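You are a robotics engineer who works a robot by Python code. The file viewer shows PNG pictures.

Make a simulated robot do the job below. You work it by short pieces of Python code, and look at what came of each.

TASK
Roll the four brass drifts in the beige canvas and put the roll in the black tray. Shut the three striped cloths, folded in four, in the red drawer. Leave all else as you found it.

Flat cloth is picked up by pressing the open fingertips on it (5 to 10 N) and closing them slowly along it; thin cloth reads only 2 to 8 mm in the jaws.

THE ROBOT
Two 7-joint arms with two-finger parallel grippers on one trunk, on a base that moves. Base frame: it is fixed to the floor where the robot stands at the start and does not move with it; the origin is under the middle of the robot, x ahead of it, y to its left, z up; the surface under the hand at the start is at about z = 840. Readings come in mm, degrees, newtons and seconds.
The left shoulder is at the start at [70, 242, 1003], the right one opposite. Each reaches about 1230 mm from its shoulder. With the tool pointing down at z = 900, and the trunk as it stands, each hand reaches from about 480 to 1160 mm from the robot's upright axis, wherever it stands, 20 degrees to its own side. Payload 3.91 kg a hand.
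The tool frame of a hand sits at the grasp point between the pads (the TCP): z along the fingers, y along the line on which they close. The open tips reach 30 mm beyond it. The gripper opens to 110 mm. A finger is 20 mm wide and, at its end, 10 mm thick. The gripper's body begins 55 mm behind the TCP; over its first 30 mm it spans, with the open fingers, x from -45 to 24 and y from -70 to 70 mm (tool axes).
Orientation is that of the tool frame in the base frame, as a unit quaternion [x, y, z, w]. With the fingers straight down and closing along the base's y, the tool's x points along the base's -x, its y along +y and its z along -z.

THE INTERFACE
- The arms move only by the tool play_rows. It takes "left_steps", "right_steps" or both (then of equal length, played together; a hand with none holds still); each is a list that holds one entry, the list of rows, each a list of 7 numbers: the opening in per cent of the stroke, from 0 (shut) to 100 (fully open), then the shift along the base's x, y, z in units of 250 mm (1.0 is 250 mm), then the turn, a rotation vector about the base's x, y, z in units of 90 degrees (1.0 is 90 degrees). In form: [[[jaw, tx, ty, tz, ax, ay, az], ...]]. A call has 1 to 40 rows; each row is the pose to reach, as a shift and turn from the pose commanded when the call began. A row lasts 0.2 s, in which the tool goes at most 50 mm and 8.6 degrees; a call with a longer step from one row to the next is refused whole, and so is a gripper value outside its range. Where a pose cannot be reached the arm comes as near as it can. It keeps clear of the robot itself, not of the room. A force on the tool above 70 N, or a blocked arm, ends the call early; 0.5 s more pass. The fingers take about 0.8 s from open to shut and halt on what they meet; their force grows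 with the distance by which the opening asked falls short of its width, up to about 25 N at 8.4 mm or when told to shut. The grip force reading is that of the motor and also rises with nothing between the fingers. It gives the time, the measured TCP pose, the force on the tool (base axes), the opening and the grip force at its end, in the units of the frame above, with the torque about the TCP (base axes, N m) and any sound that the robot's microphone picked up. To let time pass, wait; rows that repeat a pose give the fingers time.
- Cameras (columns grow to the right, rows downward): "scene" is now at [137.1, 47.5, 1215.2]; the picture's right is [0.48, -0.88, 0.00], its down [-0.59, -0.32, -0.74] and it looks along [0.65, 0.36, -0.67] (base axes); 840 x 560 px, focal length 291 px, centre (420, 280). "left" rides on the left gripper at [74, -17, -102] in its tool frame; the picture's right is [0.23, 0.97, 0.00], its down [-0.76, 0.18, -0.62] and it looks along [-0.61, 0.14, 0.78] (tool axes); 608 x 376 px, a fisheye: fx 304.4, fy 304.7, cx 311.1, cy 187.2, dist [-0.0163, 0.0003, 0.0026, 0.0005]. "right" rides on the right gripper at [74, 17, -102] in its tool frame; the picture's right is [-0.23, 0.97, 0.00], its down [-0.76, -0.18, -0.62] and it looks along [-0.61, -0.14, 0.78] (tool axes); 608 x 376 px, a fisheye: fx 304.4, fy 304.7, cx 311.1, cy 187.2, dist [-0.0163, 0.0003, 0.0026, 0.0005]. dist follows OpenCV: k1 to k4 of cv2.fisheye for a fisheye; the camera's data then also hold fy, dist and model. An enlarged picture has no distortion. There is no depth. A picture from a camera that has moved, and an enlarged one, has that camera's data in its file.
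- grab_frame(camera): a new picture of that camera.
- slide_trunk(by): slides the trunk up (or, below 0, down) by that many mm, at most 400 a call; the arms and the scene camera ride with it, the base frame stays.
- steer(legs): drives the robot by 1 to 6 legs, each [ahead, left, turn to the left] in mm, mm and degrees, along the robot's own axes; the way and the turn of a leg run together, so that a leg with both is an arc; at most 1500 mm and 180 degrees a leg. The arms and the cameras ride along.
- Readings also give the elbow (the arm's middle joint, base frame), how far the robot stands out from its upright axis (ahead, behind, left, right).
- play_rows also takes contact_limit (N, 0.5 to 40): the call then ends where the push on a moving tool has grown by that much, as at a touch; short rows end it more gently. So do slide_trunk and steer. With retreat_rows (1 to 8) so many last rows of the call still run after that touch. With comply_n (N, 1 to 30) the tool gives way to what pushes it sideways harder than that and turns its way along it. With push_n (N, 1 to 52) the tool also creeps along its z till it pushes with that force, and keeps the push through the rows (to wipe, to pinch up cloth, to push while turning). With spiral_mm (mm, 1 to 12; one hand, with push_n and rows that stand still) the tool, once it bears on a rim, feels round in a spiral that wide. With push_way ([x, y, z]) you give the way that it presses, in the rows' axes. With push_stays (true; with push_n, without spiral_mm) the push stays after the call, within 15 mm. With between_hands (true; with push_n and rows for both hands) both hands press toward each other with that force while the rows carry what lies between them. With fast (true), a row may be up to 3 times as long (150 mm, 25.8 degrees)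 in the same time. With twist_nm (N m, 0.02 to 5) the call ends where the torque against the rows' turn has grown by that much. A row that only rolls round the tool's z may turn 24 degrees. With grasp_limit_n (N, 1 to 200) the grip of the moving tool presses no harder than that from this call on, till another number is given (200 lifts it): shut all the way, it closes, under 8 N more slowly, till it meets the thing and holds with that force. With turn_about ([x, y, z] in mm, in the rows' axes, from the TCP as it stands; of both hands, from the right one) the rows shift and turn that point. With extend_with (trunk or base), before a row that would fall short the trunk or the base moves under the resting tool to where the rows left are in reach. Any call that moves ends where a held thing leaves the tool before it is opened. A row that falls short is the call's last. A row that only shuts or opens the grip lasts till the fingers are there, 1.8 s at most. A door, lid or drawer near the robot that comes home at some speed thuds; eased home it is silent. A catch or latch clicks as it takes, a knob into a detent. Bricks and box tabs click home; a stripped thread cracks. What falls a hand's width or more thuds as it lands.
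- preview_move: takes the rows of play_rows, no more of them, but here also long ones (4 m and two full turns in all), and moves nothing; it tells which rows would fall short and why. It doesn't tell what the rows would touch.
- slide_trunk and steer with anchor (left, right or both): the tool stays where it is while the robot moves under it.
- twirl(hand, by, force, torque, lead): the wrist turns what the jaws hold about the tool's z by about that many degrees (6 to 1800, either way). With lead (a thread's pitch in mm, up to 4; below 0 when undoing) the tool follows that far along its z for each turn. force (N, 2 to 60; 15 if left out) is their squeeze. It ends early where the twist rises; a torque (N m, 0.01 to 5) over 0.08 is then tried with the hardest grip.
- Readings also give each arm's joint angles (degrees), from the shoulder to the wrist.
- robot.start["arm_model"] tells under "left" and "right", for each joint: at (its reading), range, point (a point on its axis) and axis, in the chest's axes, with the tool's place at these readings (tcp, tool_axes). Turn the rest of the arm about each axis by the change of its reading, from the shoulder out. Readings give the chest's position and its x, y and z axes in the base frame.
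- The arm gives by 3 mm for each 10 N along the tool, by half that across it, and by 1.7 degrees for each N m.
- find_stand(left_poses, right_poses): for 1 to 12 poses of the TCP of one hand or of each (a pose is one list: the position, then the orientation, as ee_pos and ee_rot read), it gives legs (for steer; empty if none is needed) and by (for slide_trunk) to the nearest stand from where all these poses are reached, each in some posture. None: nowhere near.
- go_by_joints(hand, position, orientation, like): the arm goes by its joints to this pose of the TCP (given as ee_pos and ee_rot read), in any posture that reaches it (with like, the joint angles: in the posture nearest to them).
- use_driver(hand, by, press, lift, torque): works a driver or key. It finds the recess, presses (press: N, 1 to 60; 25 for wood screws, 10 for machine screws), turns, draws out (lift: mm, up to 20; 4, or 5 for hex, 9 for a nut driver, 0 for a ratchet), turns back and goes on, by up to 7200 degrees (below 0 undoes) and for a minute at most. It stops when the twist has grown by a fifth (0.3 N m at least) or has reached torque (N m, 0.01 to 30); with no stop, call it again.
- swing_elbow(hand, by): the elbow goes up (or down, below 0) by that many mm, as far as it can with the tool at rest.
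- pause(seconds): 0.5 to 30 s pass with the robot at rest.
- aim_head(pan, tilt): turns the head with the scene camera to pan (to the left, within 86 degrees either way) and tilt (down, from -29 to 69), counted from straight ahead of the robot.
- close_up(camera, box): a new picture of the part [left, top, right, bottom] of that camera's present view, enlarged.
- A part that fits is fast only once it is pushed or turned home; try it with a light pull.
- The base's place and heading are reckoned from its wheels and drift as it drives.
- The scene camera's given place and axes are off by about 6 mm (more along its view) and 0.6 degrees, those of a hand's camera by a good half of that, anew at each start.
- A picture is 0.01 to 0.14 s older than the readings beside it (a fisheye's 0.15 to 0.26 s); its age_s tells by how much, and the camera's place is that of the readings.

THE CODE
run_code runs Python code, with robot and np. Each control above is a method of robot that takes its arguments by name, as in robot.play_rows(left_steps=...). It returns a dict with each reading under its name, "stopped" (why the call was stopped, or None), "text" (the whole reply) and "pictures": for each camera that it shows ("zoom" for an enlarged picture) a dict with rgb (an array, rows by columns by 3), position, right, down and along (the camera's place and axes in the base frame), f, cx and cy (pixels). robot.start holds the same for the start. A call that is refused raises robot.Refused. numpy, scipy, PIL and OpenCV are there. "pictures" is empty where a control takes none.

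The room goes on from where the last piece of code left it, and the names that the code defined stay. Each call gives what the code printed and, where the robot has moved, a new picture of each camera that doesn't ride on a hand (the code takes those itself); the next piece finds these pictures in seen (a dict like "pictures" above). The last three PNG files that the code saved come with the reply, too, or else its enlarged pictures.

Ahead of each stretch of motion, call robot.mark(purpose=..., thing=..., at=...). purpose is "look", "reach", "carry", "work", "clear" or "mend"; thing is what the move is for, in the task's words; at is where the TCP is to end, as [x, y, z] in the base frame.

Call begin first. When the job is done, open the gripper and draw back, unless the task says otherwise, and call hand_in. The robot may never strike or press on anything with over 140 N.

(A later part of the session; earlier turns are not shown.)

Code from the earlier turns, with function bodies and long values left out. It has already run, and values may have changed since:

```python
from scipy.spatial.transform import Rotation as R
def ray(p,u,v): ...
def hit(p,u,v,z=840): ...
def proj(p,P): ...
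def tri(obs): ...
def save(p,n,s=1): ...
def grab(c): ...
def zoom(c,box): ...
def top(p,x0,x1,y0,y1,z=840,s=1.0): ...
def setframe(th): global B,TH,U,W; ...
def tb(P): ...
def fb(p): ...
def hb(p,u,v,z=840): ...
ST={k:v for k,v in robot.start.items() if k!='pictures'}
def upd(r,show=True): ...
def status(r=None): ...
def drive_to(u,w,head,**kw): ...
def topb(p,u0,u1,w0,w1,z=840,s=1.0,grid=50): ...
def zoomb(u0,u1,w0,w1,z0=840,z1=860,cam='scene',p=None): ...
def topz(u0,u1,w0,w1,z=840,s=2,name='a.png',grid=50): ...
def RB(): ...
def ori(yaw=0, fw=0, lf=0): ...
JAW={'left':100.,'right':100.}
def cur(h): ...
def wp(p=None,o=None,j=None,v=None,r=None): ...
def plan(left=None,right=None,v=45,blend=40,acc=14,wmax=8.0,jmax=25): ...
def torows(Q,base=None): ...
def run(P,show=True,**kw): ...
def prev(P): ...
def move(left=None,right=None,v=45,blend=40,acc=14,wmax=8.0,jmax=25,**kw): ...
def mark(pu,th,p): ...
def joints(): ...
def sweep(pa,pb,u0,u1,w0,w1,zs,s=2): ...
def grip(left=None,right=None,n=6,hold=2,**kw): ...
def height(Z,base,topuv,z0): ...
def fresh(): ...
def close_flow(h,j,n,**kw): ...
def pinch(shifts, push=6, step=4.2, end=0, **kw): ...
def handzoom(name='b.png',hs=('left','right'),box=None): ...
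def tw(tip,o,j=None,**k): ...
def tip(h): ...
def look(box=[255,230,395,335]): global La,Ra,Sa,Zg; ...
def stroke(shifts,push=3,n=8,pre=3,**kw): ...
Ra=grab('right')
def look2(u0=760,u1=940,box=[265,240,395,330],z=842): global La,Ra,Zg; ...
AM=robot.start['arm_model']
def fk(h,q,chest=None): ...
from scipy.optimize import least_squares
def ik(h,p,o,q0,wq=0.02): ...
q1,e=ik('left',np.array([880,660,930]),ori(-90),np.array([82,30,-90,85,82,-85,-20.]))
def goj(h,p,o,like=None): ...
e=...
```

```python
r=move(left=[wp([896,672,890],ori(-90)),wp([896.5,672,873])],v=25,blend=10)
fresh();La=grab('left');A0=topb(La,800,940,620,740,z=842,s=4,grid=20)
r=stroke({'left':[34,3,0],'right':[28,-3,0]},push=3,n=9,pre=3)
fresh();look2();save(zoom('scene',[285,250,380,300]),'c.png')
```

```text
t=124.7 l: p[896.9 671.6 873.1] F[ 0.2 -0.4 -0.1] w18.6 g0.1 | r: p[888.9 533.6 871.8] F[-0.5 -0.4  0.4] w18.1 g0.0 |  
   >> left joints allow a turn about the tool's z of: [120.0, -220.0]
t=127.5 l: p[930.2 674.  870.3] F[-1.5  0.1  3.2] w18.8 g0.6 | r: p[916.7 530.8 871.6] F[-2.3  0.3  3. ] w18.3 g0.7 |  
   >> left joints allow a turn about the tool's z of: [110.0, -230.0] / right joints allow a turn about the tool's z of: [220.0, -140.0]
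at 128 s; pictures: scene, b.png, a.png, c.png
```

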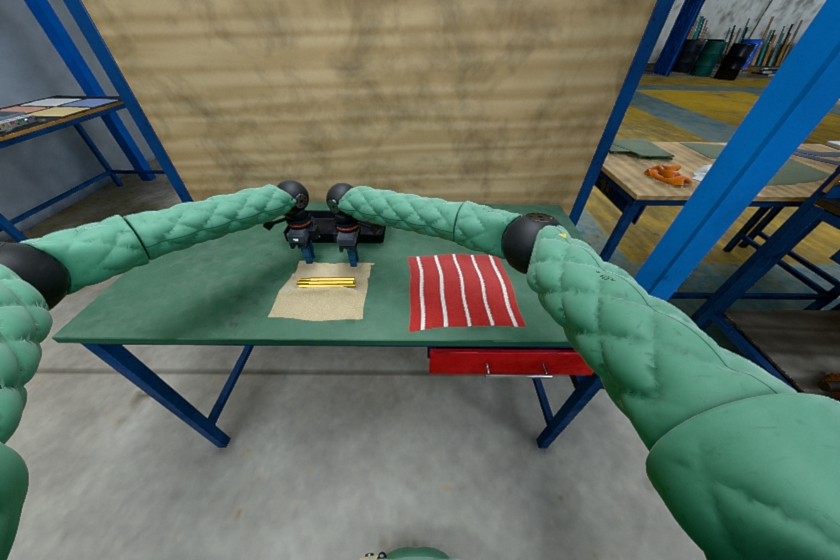

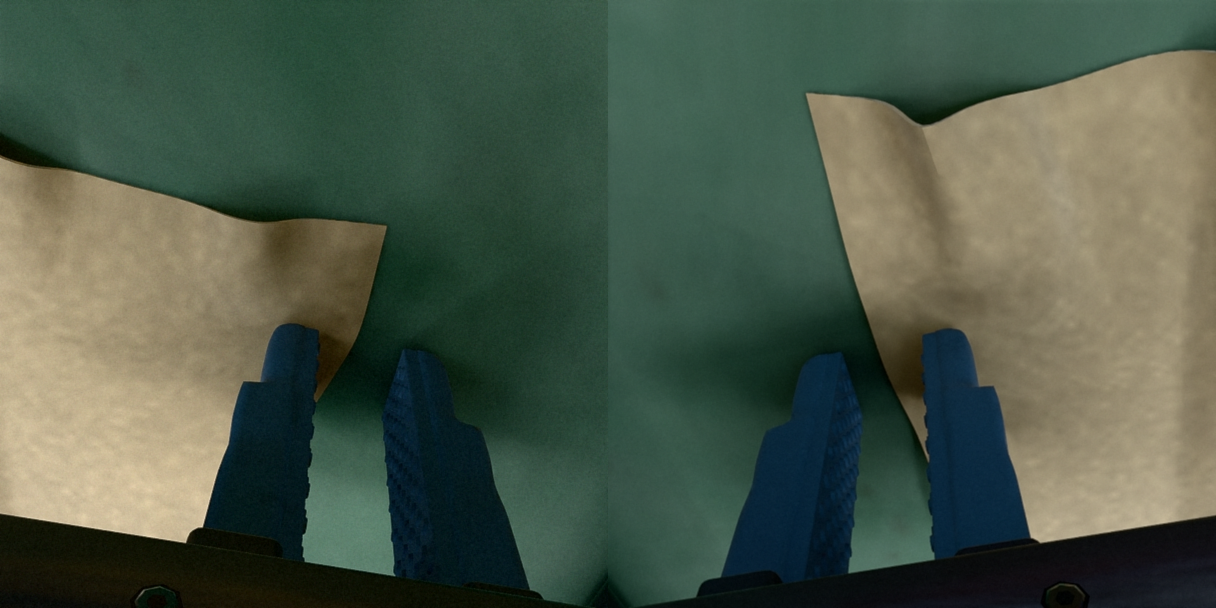

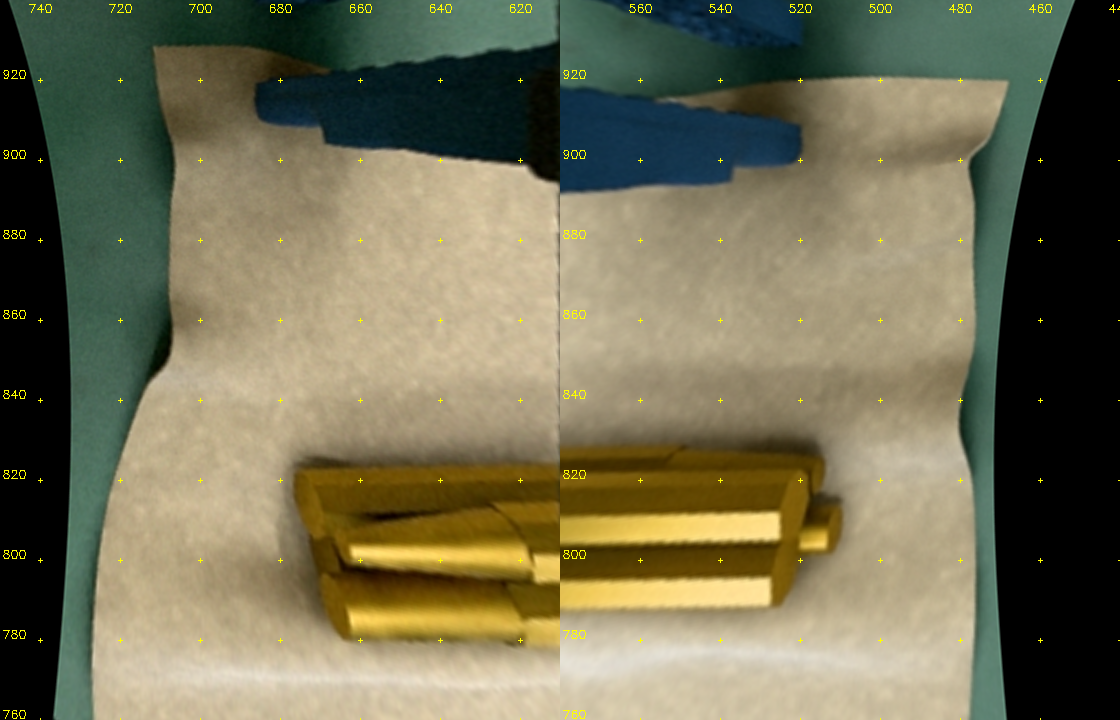

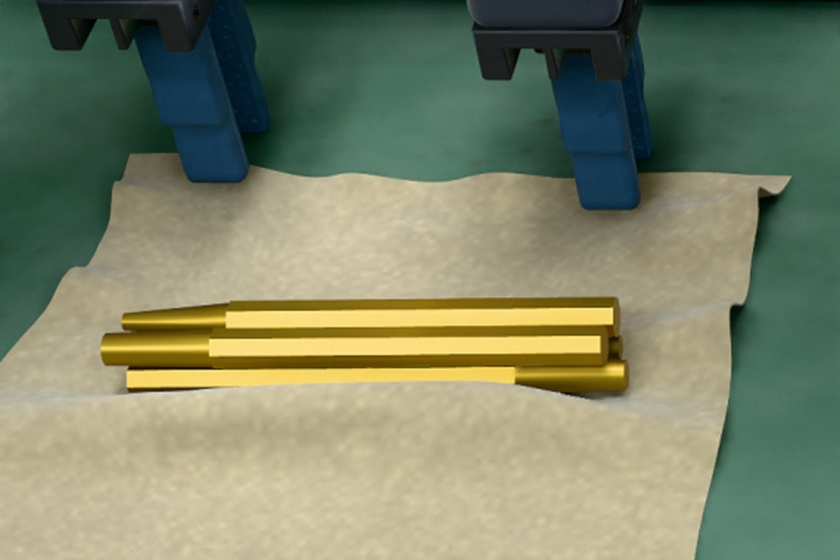

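```python
mark('reach','beige canvas',[908,590,873])
r=move(left=[wp([925,678,888],ori(-90),20),wp([911,697,884])],right=[wp([912,526,888],ori(90),20),wp([902,487,884])],v=20,blend=10)
fresh();look2()
```

```text
t=129.1 l: p[911.5 697.4 883.2] F[ 0.3 -0.1  0.1] w18.6 g0.0 | r: p[902.5 486.9 882.7] F[-0.5  0.2  0. ] w21.1 g0.1 |  
   >> left joints allow a turn about the tool's z of: [110.0, -230.0] / right joints allow a turn about the tool's z of: [200.0, -140.0]
at 129 s; pictures: scene, b.png, a.png, c.png
```

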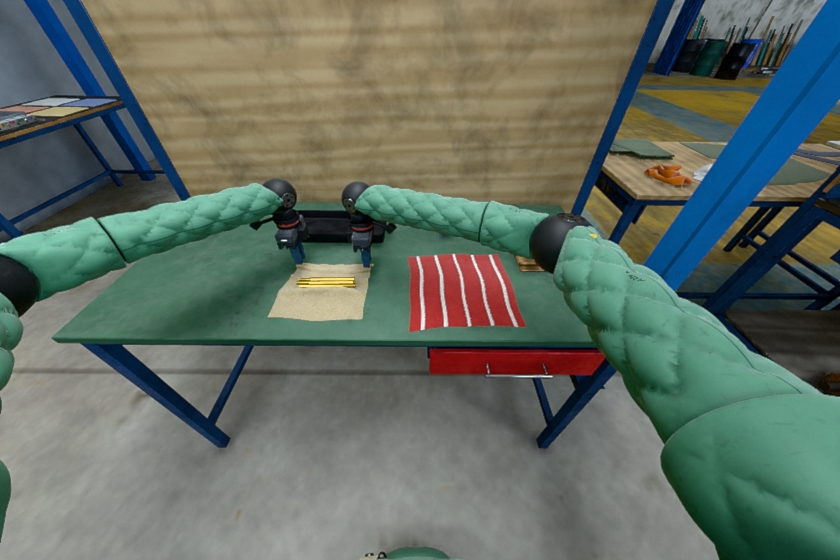

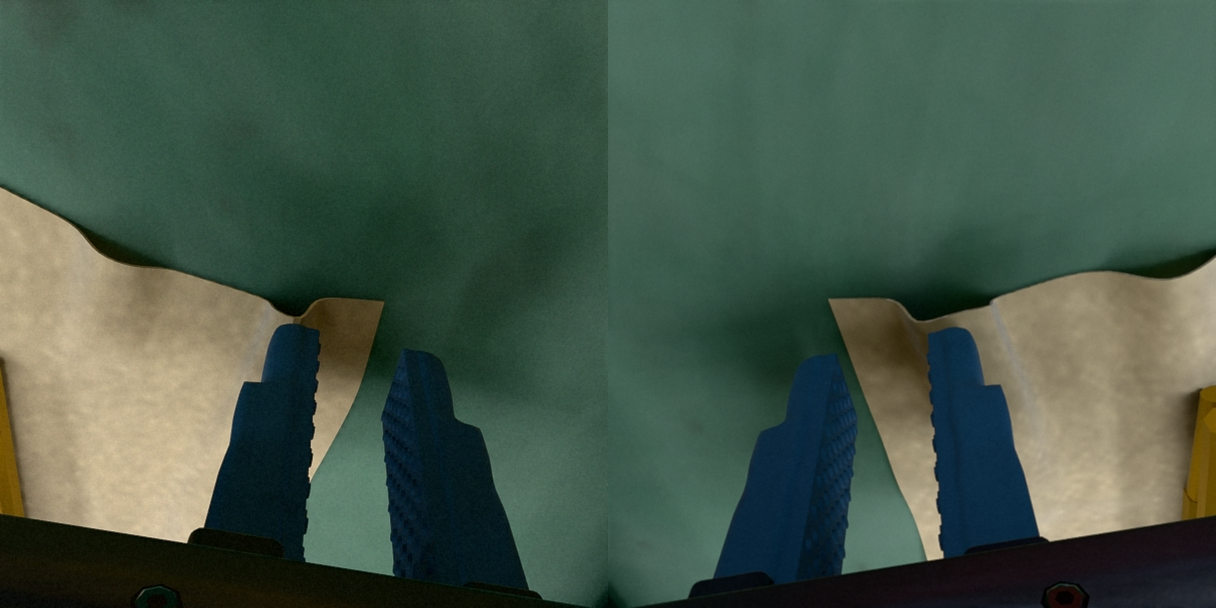

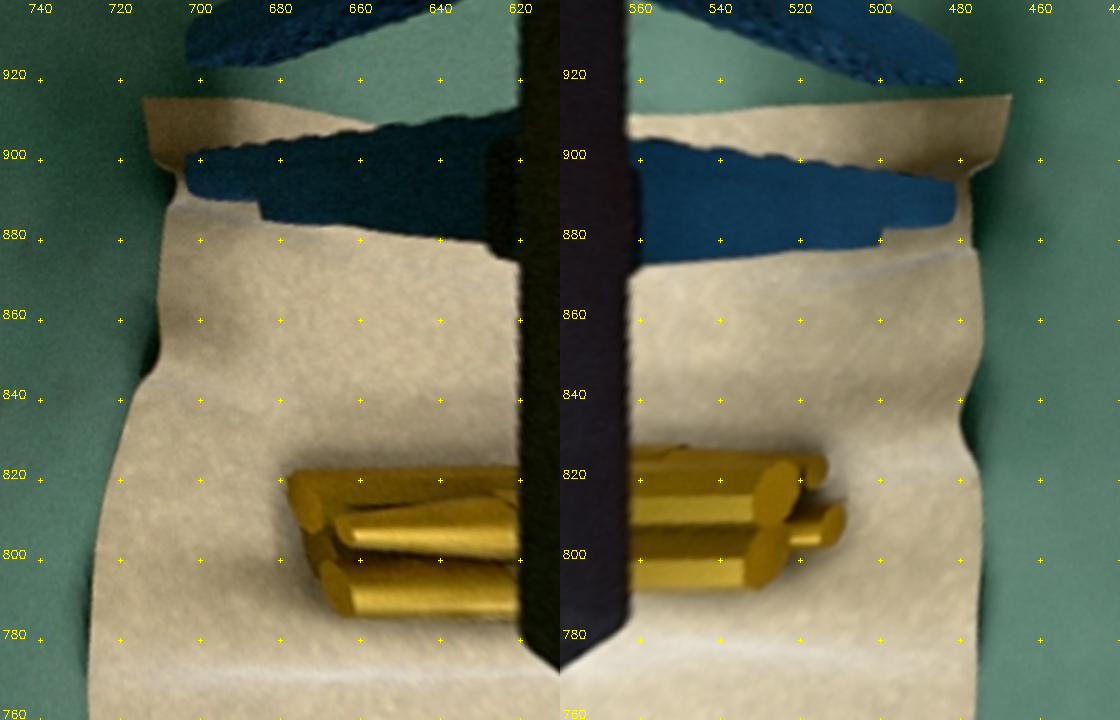

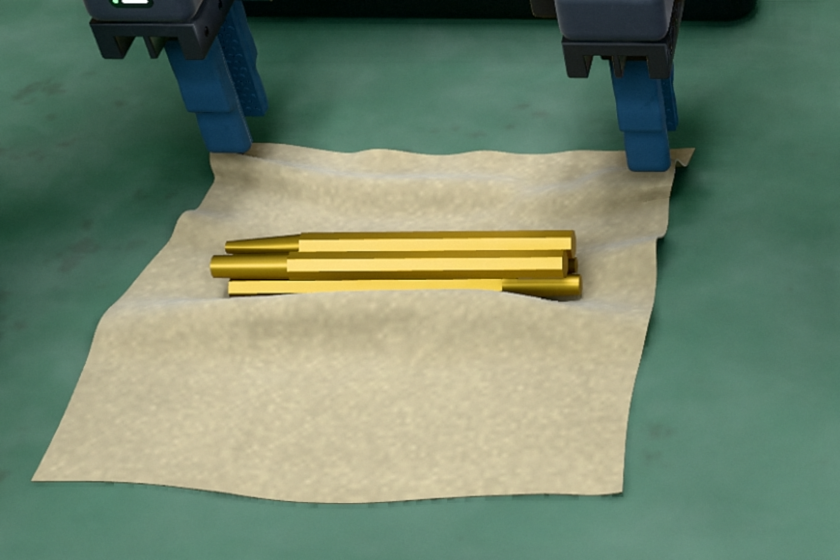

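```python
r=move(left=[wp([903,698,873],ori(-90))],right=[wp([898.5,486,873.5],ori(90))],v=15)
def pinch(shifts,push=6,step=6.2,pre=3,**kw):
    n=int(max(2,np.floor(min(JAW[h]*1.1 for h in shifts)/step)));args={}
    for h,s in shifts.items():
        s=np.array(s,float);rows=[[JAW[h],0,0,0,0,0,0]]*pre
        for i in range(1,n+1):
            f=i/n;rows.append([float(JAW[h]*(1-f))]+[float(x) for x in fb(s*f)/250]+[0,0,0])
        rows+= [rows[-1]]
        args[h+'_steps']=[rows];JAW[h]=0.
    return upd(robot.play_rows(**args,push_n=push,**kw))
r=pinch({'left':[-8,0,0],'right':[-9,0,0]})
fresh();handzoom();save(zoom('scene',[265,240,395,330]),'c.png')
```

```text
t=130.2 l: p[902.8 698.5 873.6] F[0.2 0.2 0. ] w18.6 g0.0 | r: p[898.8 485.9 873.8] F[-0.6 -0.1  0.9] w18.1 g0.1 |  
   >> left joints allow a turn about the tool's z of: [110.0, -220.0] / right joints allow a turn about the tool's z of: [200.0, -140.0]
t=131.8 l: p[896.1 697.5 870.9] F[1.  0.5 6.2] w0.0 g1.9 | r: p[890.5 486.2 871.6] F[ 1.1 -0.4  6.3] w1.5 g23.3 |  
   >> left joints allow a turn about the tool's z of: [120.0, -220.0] / right joints allow a turn about the tool's z of: [200.0, -140.0]
at 132 s; pictures: scene, b.png, c.png
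```

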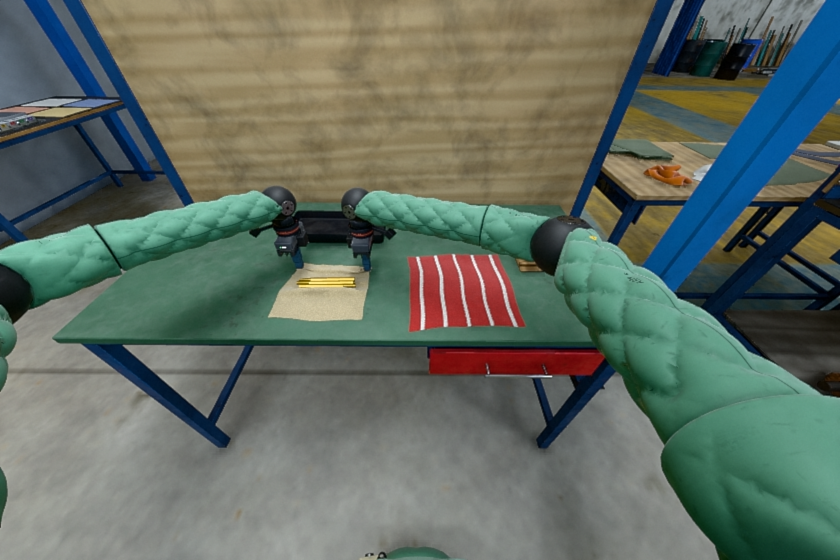

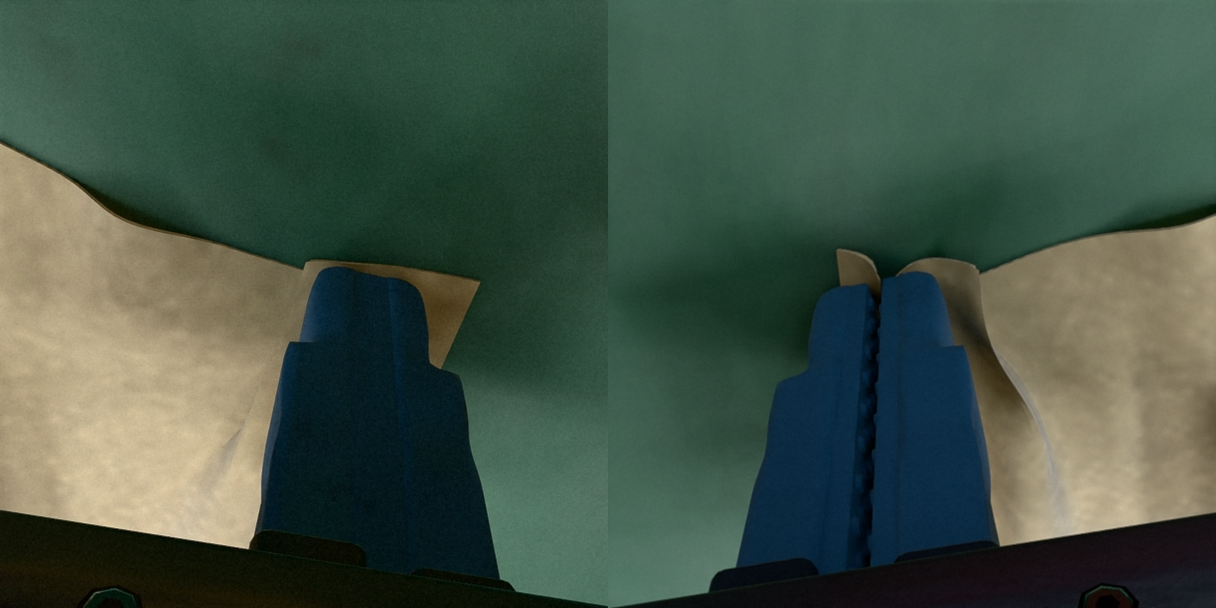

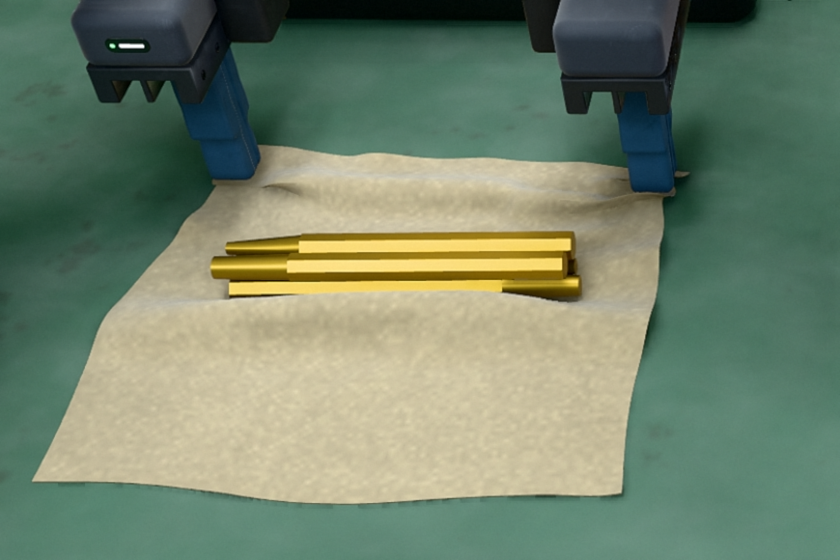

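```python
mark('mend','beige canvas',[903,695,873])
r=move(left=[wp([897,697,884],ori(-90),0),wp([903,695,886],ori(-90),22)],v=15,blend=5)
fresh();look2()
```

```text
t=133.0 l: p[901.8 695.9 883. ] F[-0.1  0.  -0.2] w22.0 g0.0 | r: p[890.4 486.3 871.6] F[ 0.8 -0.7  6. ] w1.5 g23.7 |  
   >> left joints allow a turn about the tool's z of: [110.0, -220.0]
at 133 s; pictures: scene, b.png, a.png, c.png
```

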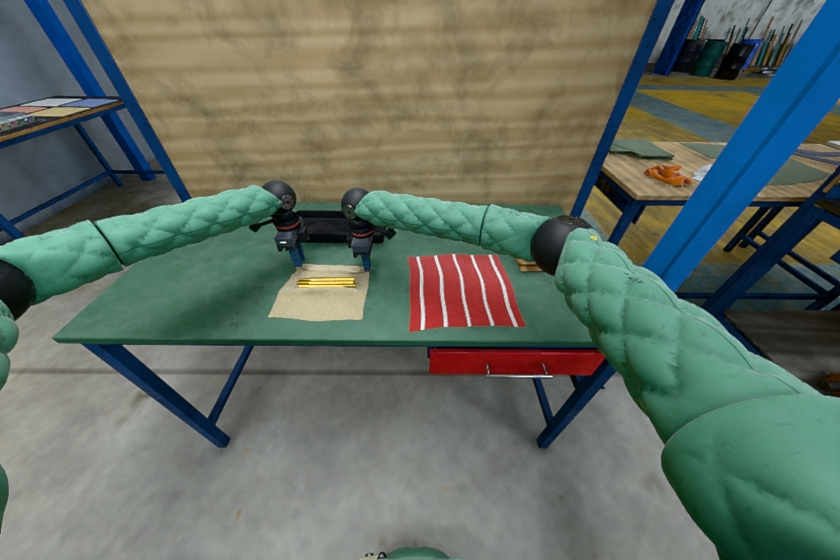

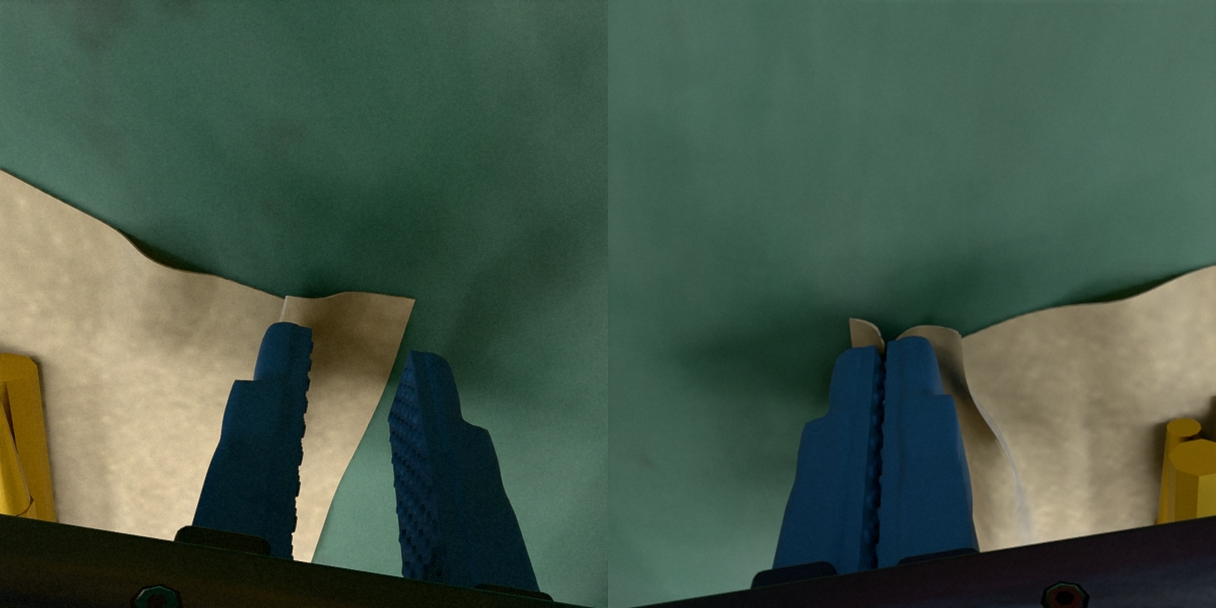

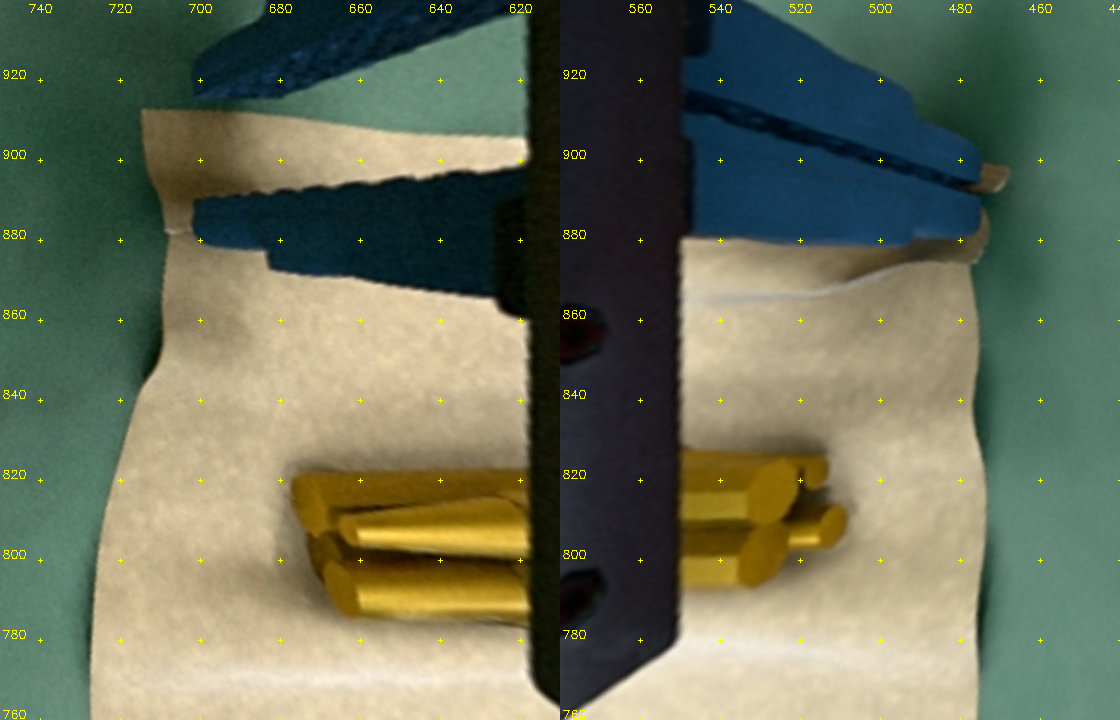

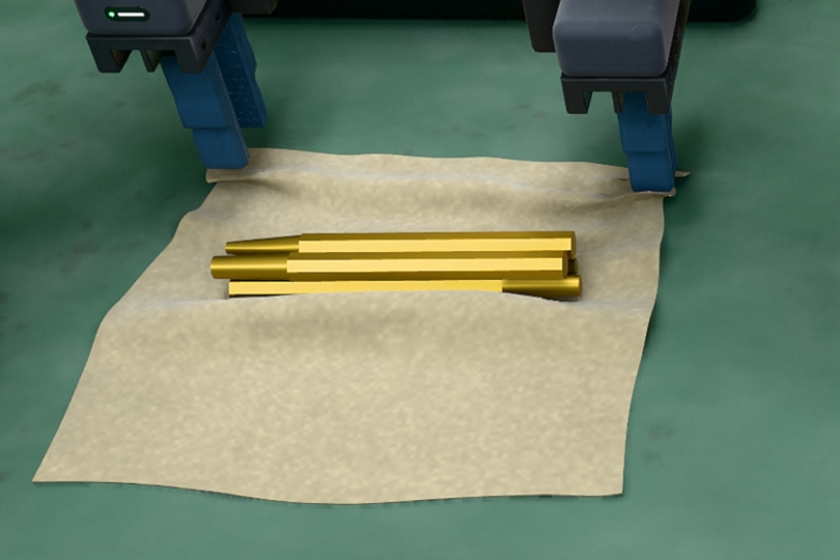

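```python
r=move(left=[wp([900,676,882],ori(-90),22),wp([896.5,674,873.5])],v=15,blend=5)
r=pinch({'left':[-8,0,0]},push=7)
fresh();handzoom();save(zoom('scene',[265,240,395,330]),'c.png')
```

```text
t=134.1 l: p[896.4 673.9 873.6] F[-0.2 -0.2  0. ] w22.0 g0.1 | r: p[889.9 486.5 871.6] F[ 0.8 -0.5  5.8] w1.5 g23.2 |  
   >> left joints allow a turn about the tool's z of: [120.0, -220.0]
t=135.7 l: p[889.4 673.2 870.6] F[ 1.8 -0.1  8. ] w1.7 g25.2 | r: p[889.7 486.4 871.6] F[-0.2  0.3  5.5] w1.5 g23.6 |  
   >> left joints allow a turn about the tool's z of: [120.0, -220.0]
at 136 s; pictures: scene, b.png, c.png
```

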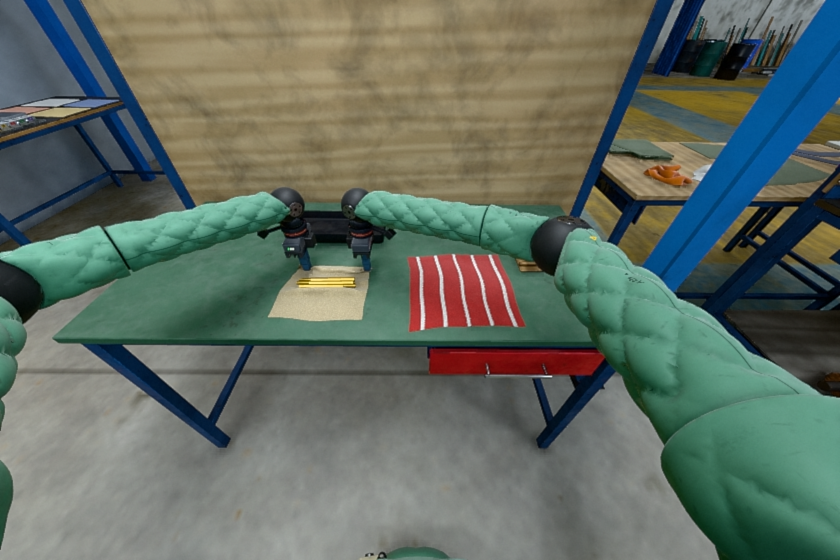

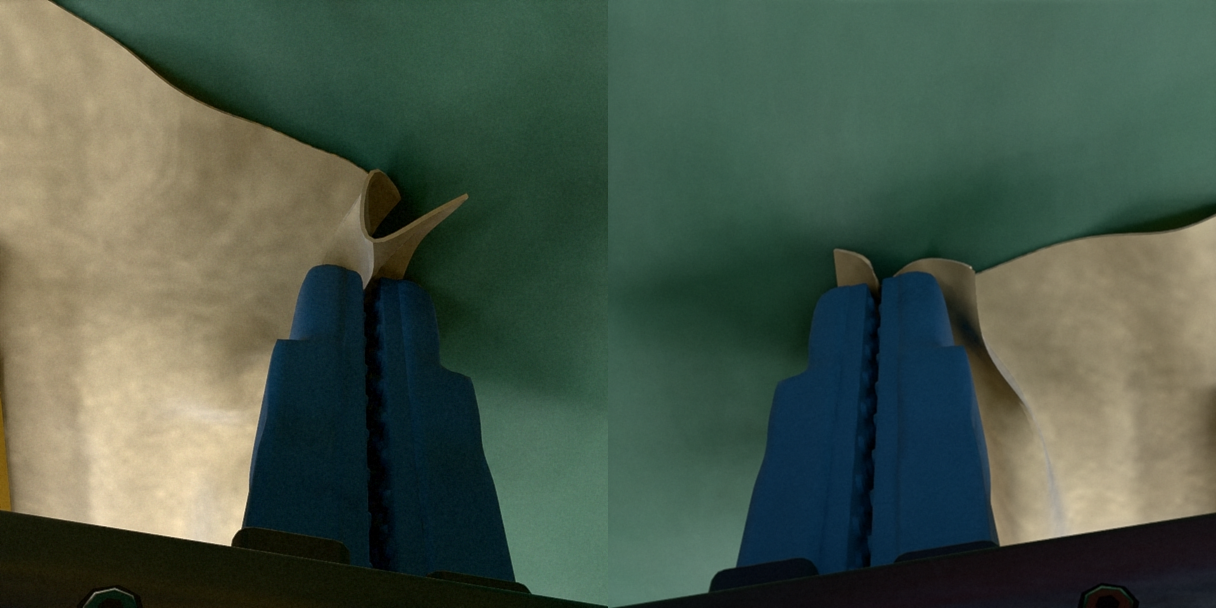

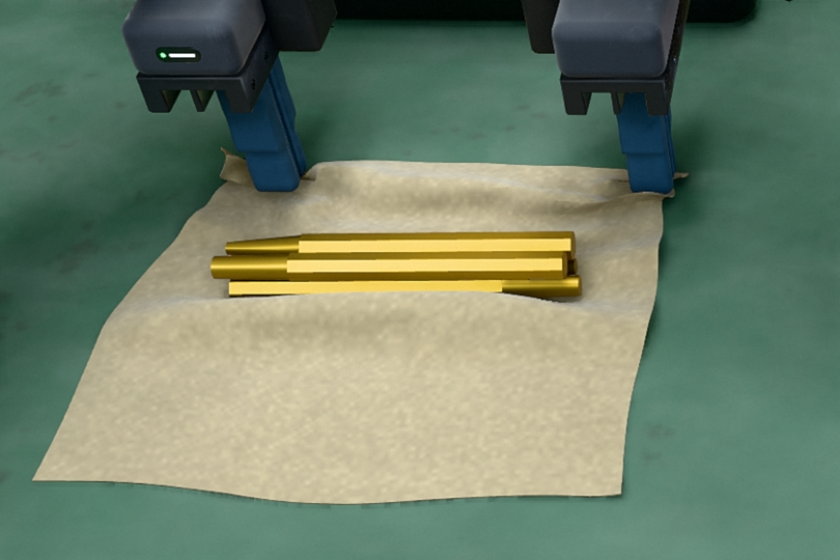

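```python
arc=[(885,860,2),(873,882,8),(855,897,16),(826,904,26),(804,899,34),(791,887,38),(785,870,38)]
Lw=[tw([u,674,z+1.5],ori(-90,fw=a)) for u,z,a in arc]
Rw=[tw([u-(2 if u<800 else 0),486,z+2],ori(90,fw=a)) for u,z,a in arc]
P=plan(left=Lw,right=Rw,v=13,blend=15,wmax=4);prev(P)
mark('work','beige canvas',[767,580,893])
r=run(P);fresh();print(tip('left'),tip('right'))
look([265,240,395,330]);save(np.hstack([zoom('left',[130,30,400,260])['rgb'],zoom('right',[210,30,480,260])['rgb']]),'a.png')
```

```text
19 rows: every row is in reach
t=139.9 l: p[765.3 674.8 891.5] F[ 0.3 -0.9 -0.2] w1.7 g24.4 | r: p[764.1 485.  892.5] F[-0.4 -0.2  0.3] w1.3 g22.4 |  
   >> left joints allow a turn about the tool's z of: [160.0, -280.0] / right joints allow a turn about the tool's z of: [220.0, -220.0]
[783.8 675.  867.9] [782.6 485.1 868.9]
at 140 s; pictures: scene, b.png, c.png, a.png
```

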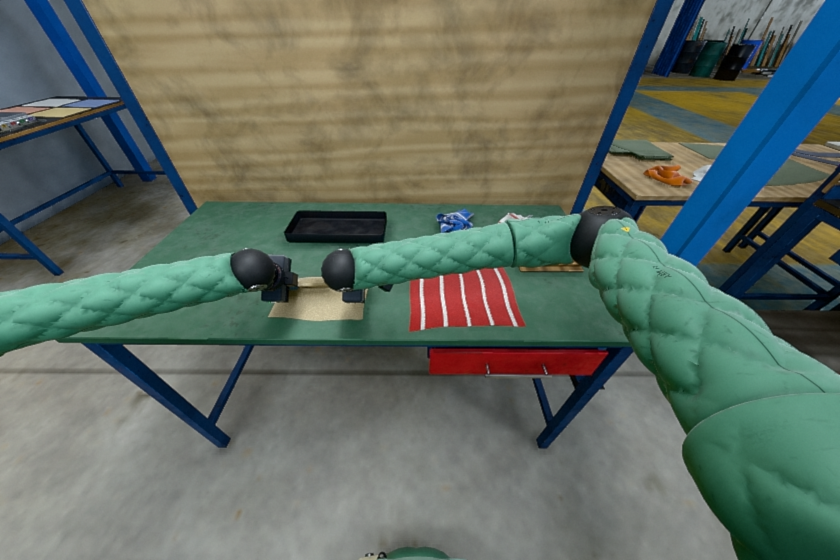

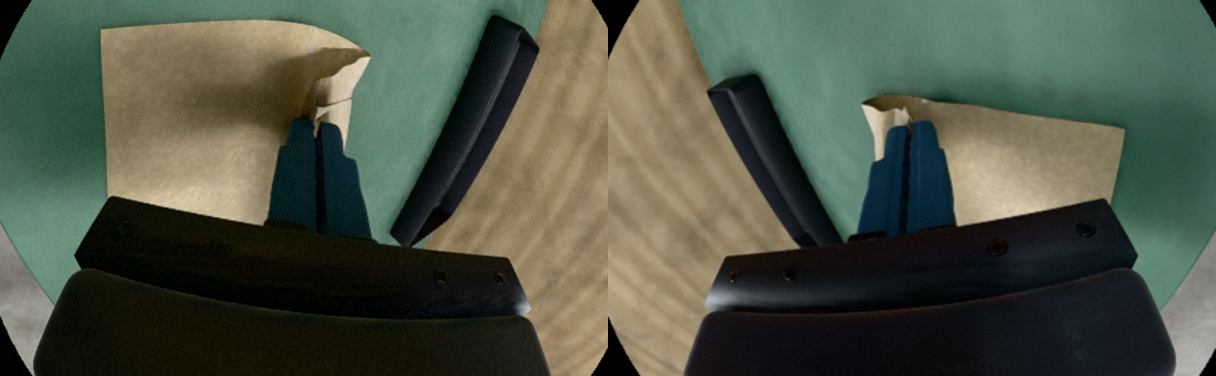

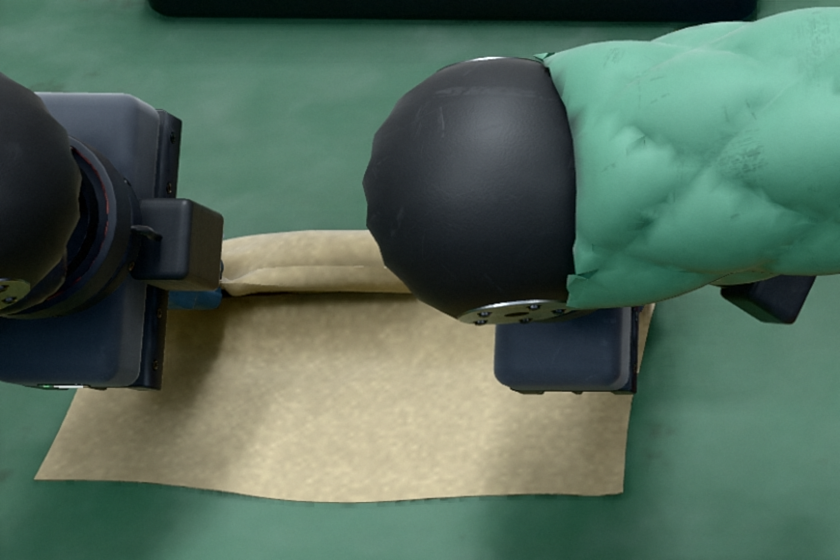

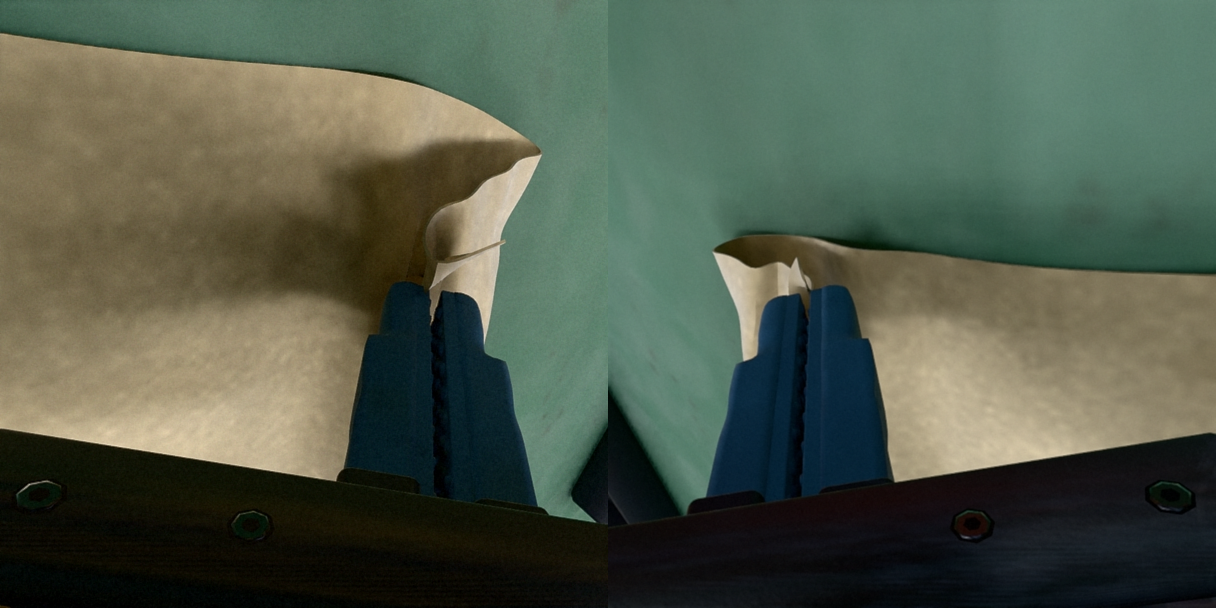

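```python
r=move(left=[tw([779,675,857],ori(-90,fw=38))],right=[tw([773,485,854],ori(90,fw=38))],v=5)
fresh();print(tip('left'),tip('right'))
look([265,240,395,330]);save(np.hstack([zoom('left',[130,30,400,260])['rgb'],zoom('right',[210,30,480,260])['rgb']]),'a.png')
```

```text
t=141.0 l: p[761.  674.8 881.3] F[ 0.3 -1.1 -0.2] w1.7 g25.1 | r: p[755.  485.4 877.7] F[-0.1 -0.1  0.3] w1.3 g23.1 |  
   >> left joints allow a turn about the tool's z of: [160.0, -280.0] / right joints allow a turn about the tool's z of: [220.0, -220.0]
[779.5 674.7 857.6] [773.4 485.5 854. ]
at 141 s; pictures: scene, b.png, c.png, a.png
```

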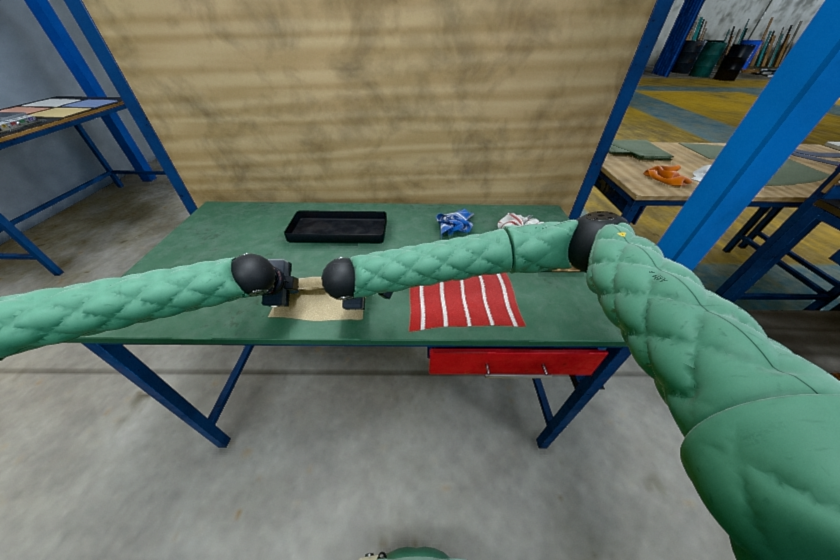

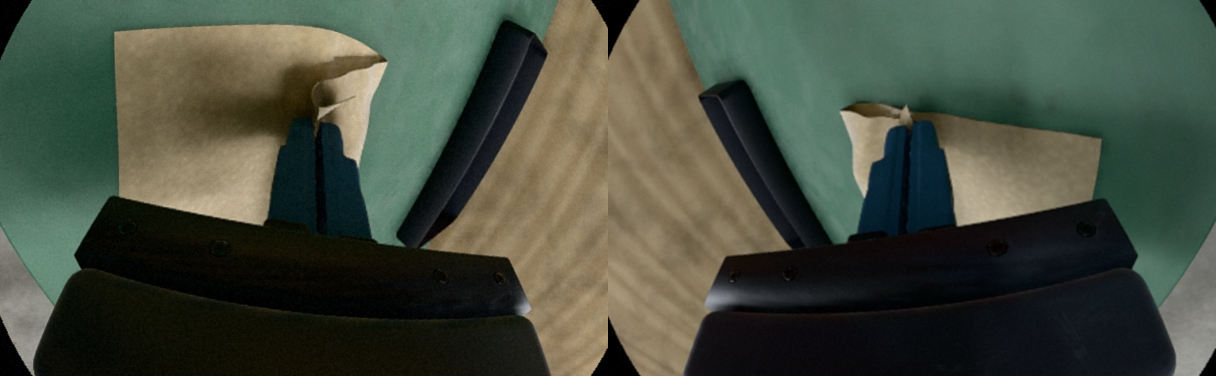

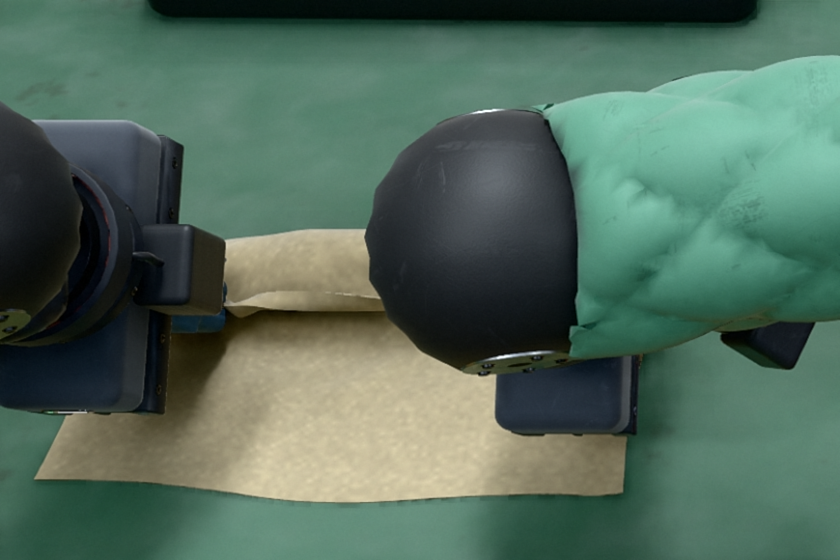

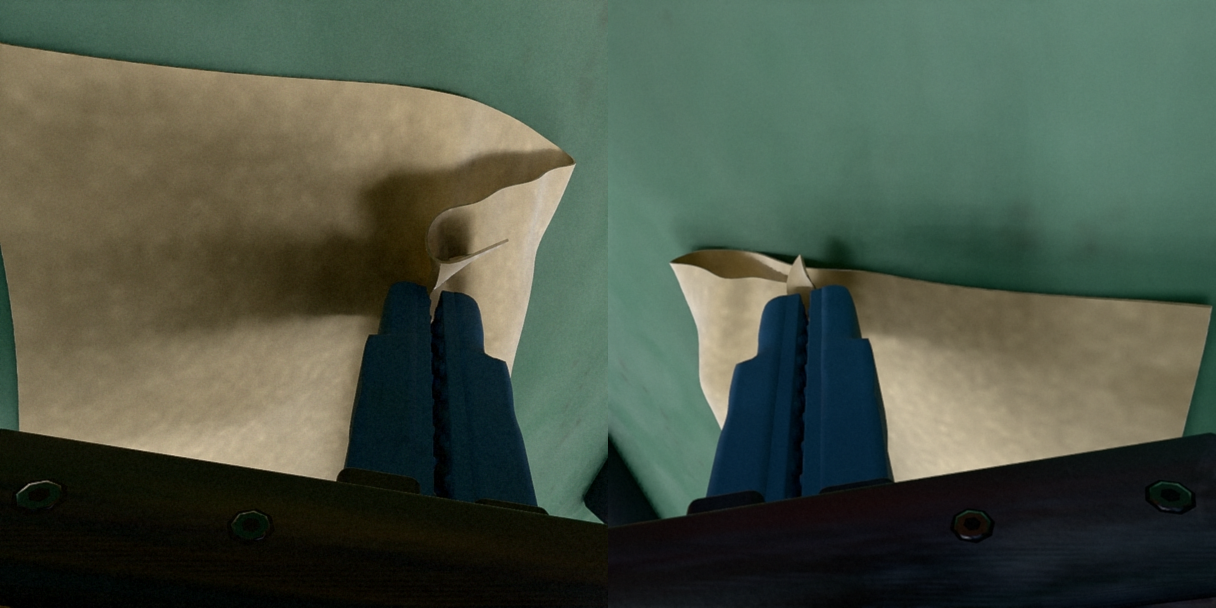

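```python
cl=hb(La,114,32,841);cr=hb(Ra,1102-608,138,841);print(cl,cr)
mark('clear','beige canvas',[720,590,900])
r=grip(left=14,right=14,n=1,hold=0)
mark('reach','beige canvas',[cl[0]+16,595,873])
r=move(left=[tw([762,676,866],ori(-90,fw=36),16,v=12,r=8),tw([730,690,880],ori(-90,fw=18),24),wp([cl[0]+16,cl[1]-20,895],ori(-90),26)],
       right=[tw([756,485,863],ori(90,fw=36),16,v=12,r=8),tw([728,486,880],ori(90,fw=18),24),wp([cr[0]+13,cr[1]+20,895],ori(90),26)],blend=20)
fresh();look2(650,870)
```

```text
[691.5 726.1 841. ] [688.5 474.  841. ]
t=141.8 l: p[761.1 675.  881.6] F[ 0.3 -1.1 -0.4] w13.7 g0.1 | r: p[754.1 485.4 878.2] F[-0.1 -0.2  0.3] w14.3 g0.1 |  
   >> left joints allow a turn about the tool's z of: [160.0, -280.0] / right joints allow a turn about the tool's z of: [220.0, -220.0]
t=144.1 l: p[707.4 706.2 894.6] F[ 0.1 -0.1  0.1] w26.7 g0.0 | r: p[701.4 494.1 894.5] F[-0.6 -0.1  0. ] w25.3 g0.0 |  
   >> left joints allow a turn about the tool's z of: [130.0, -210.0] / right joints allow a turn about the tool's z of: [190.0, -170.0]
at 144 s; pictures: scene, b.png, a.png, c.png
```

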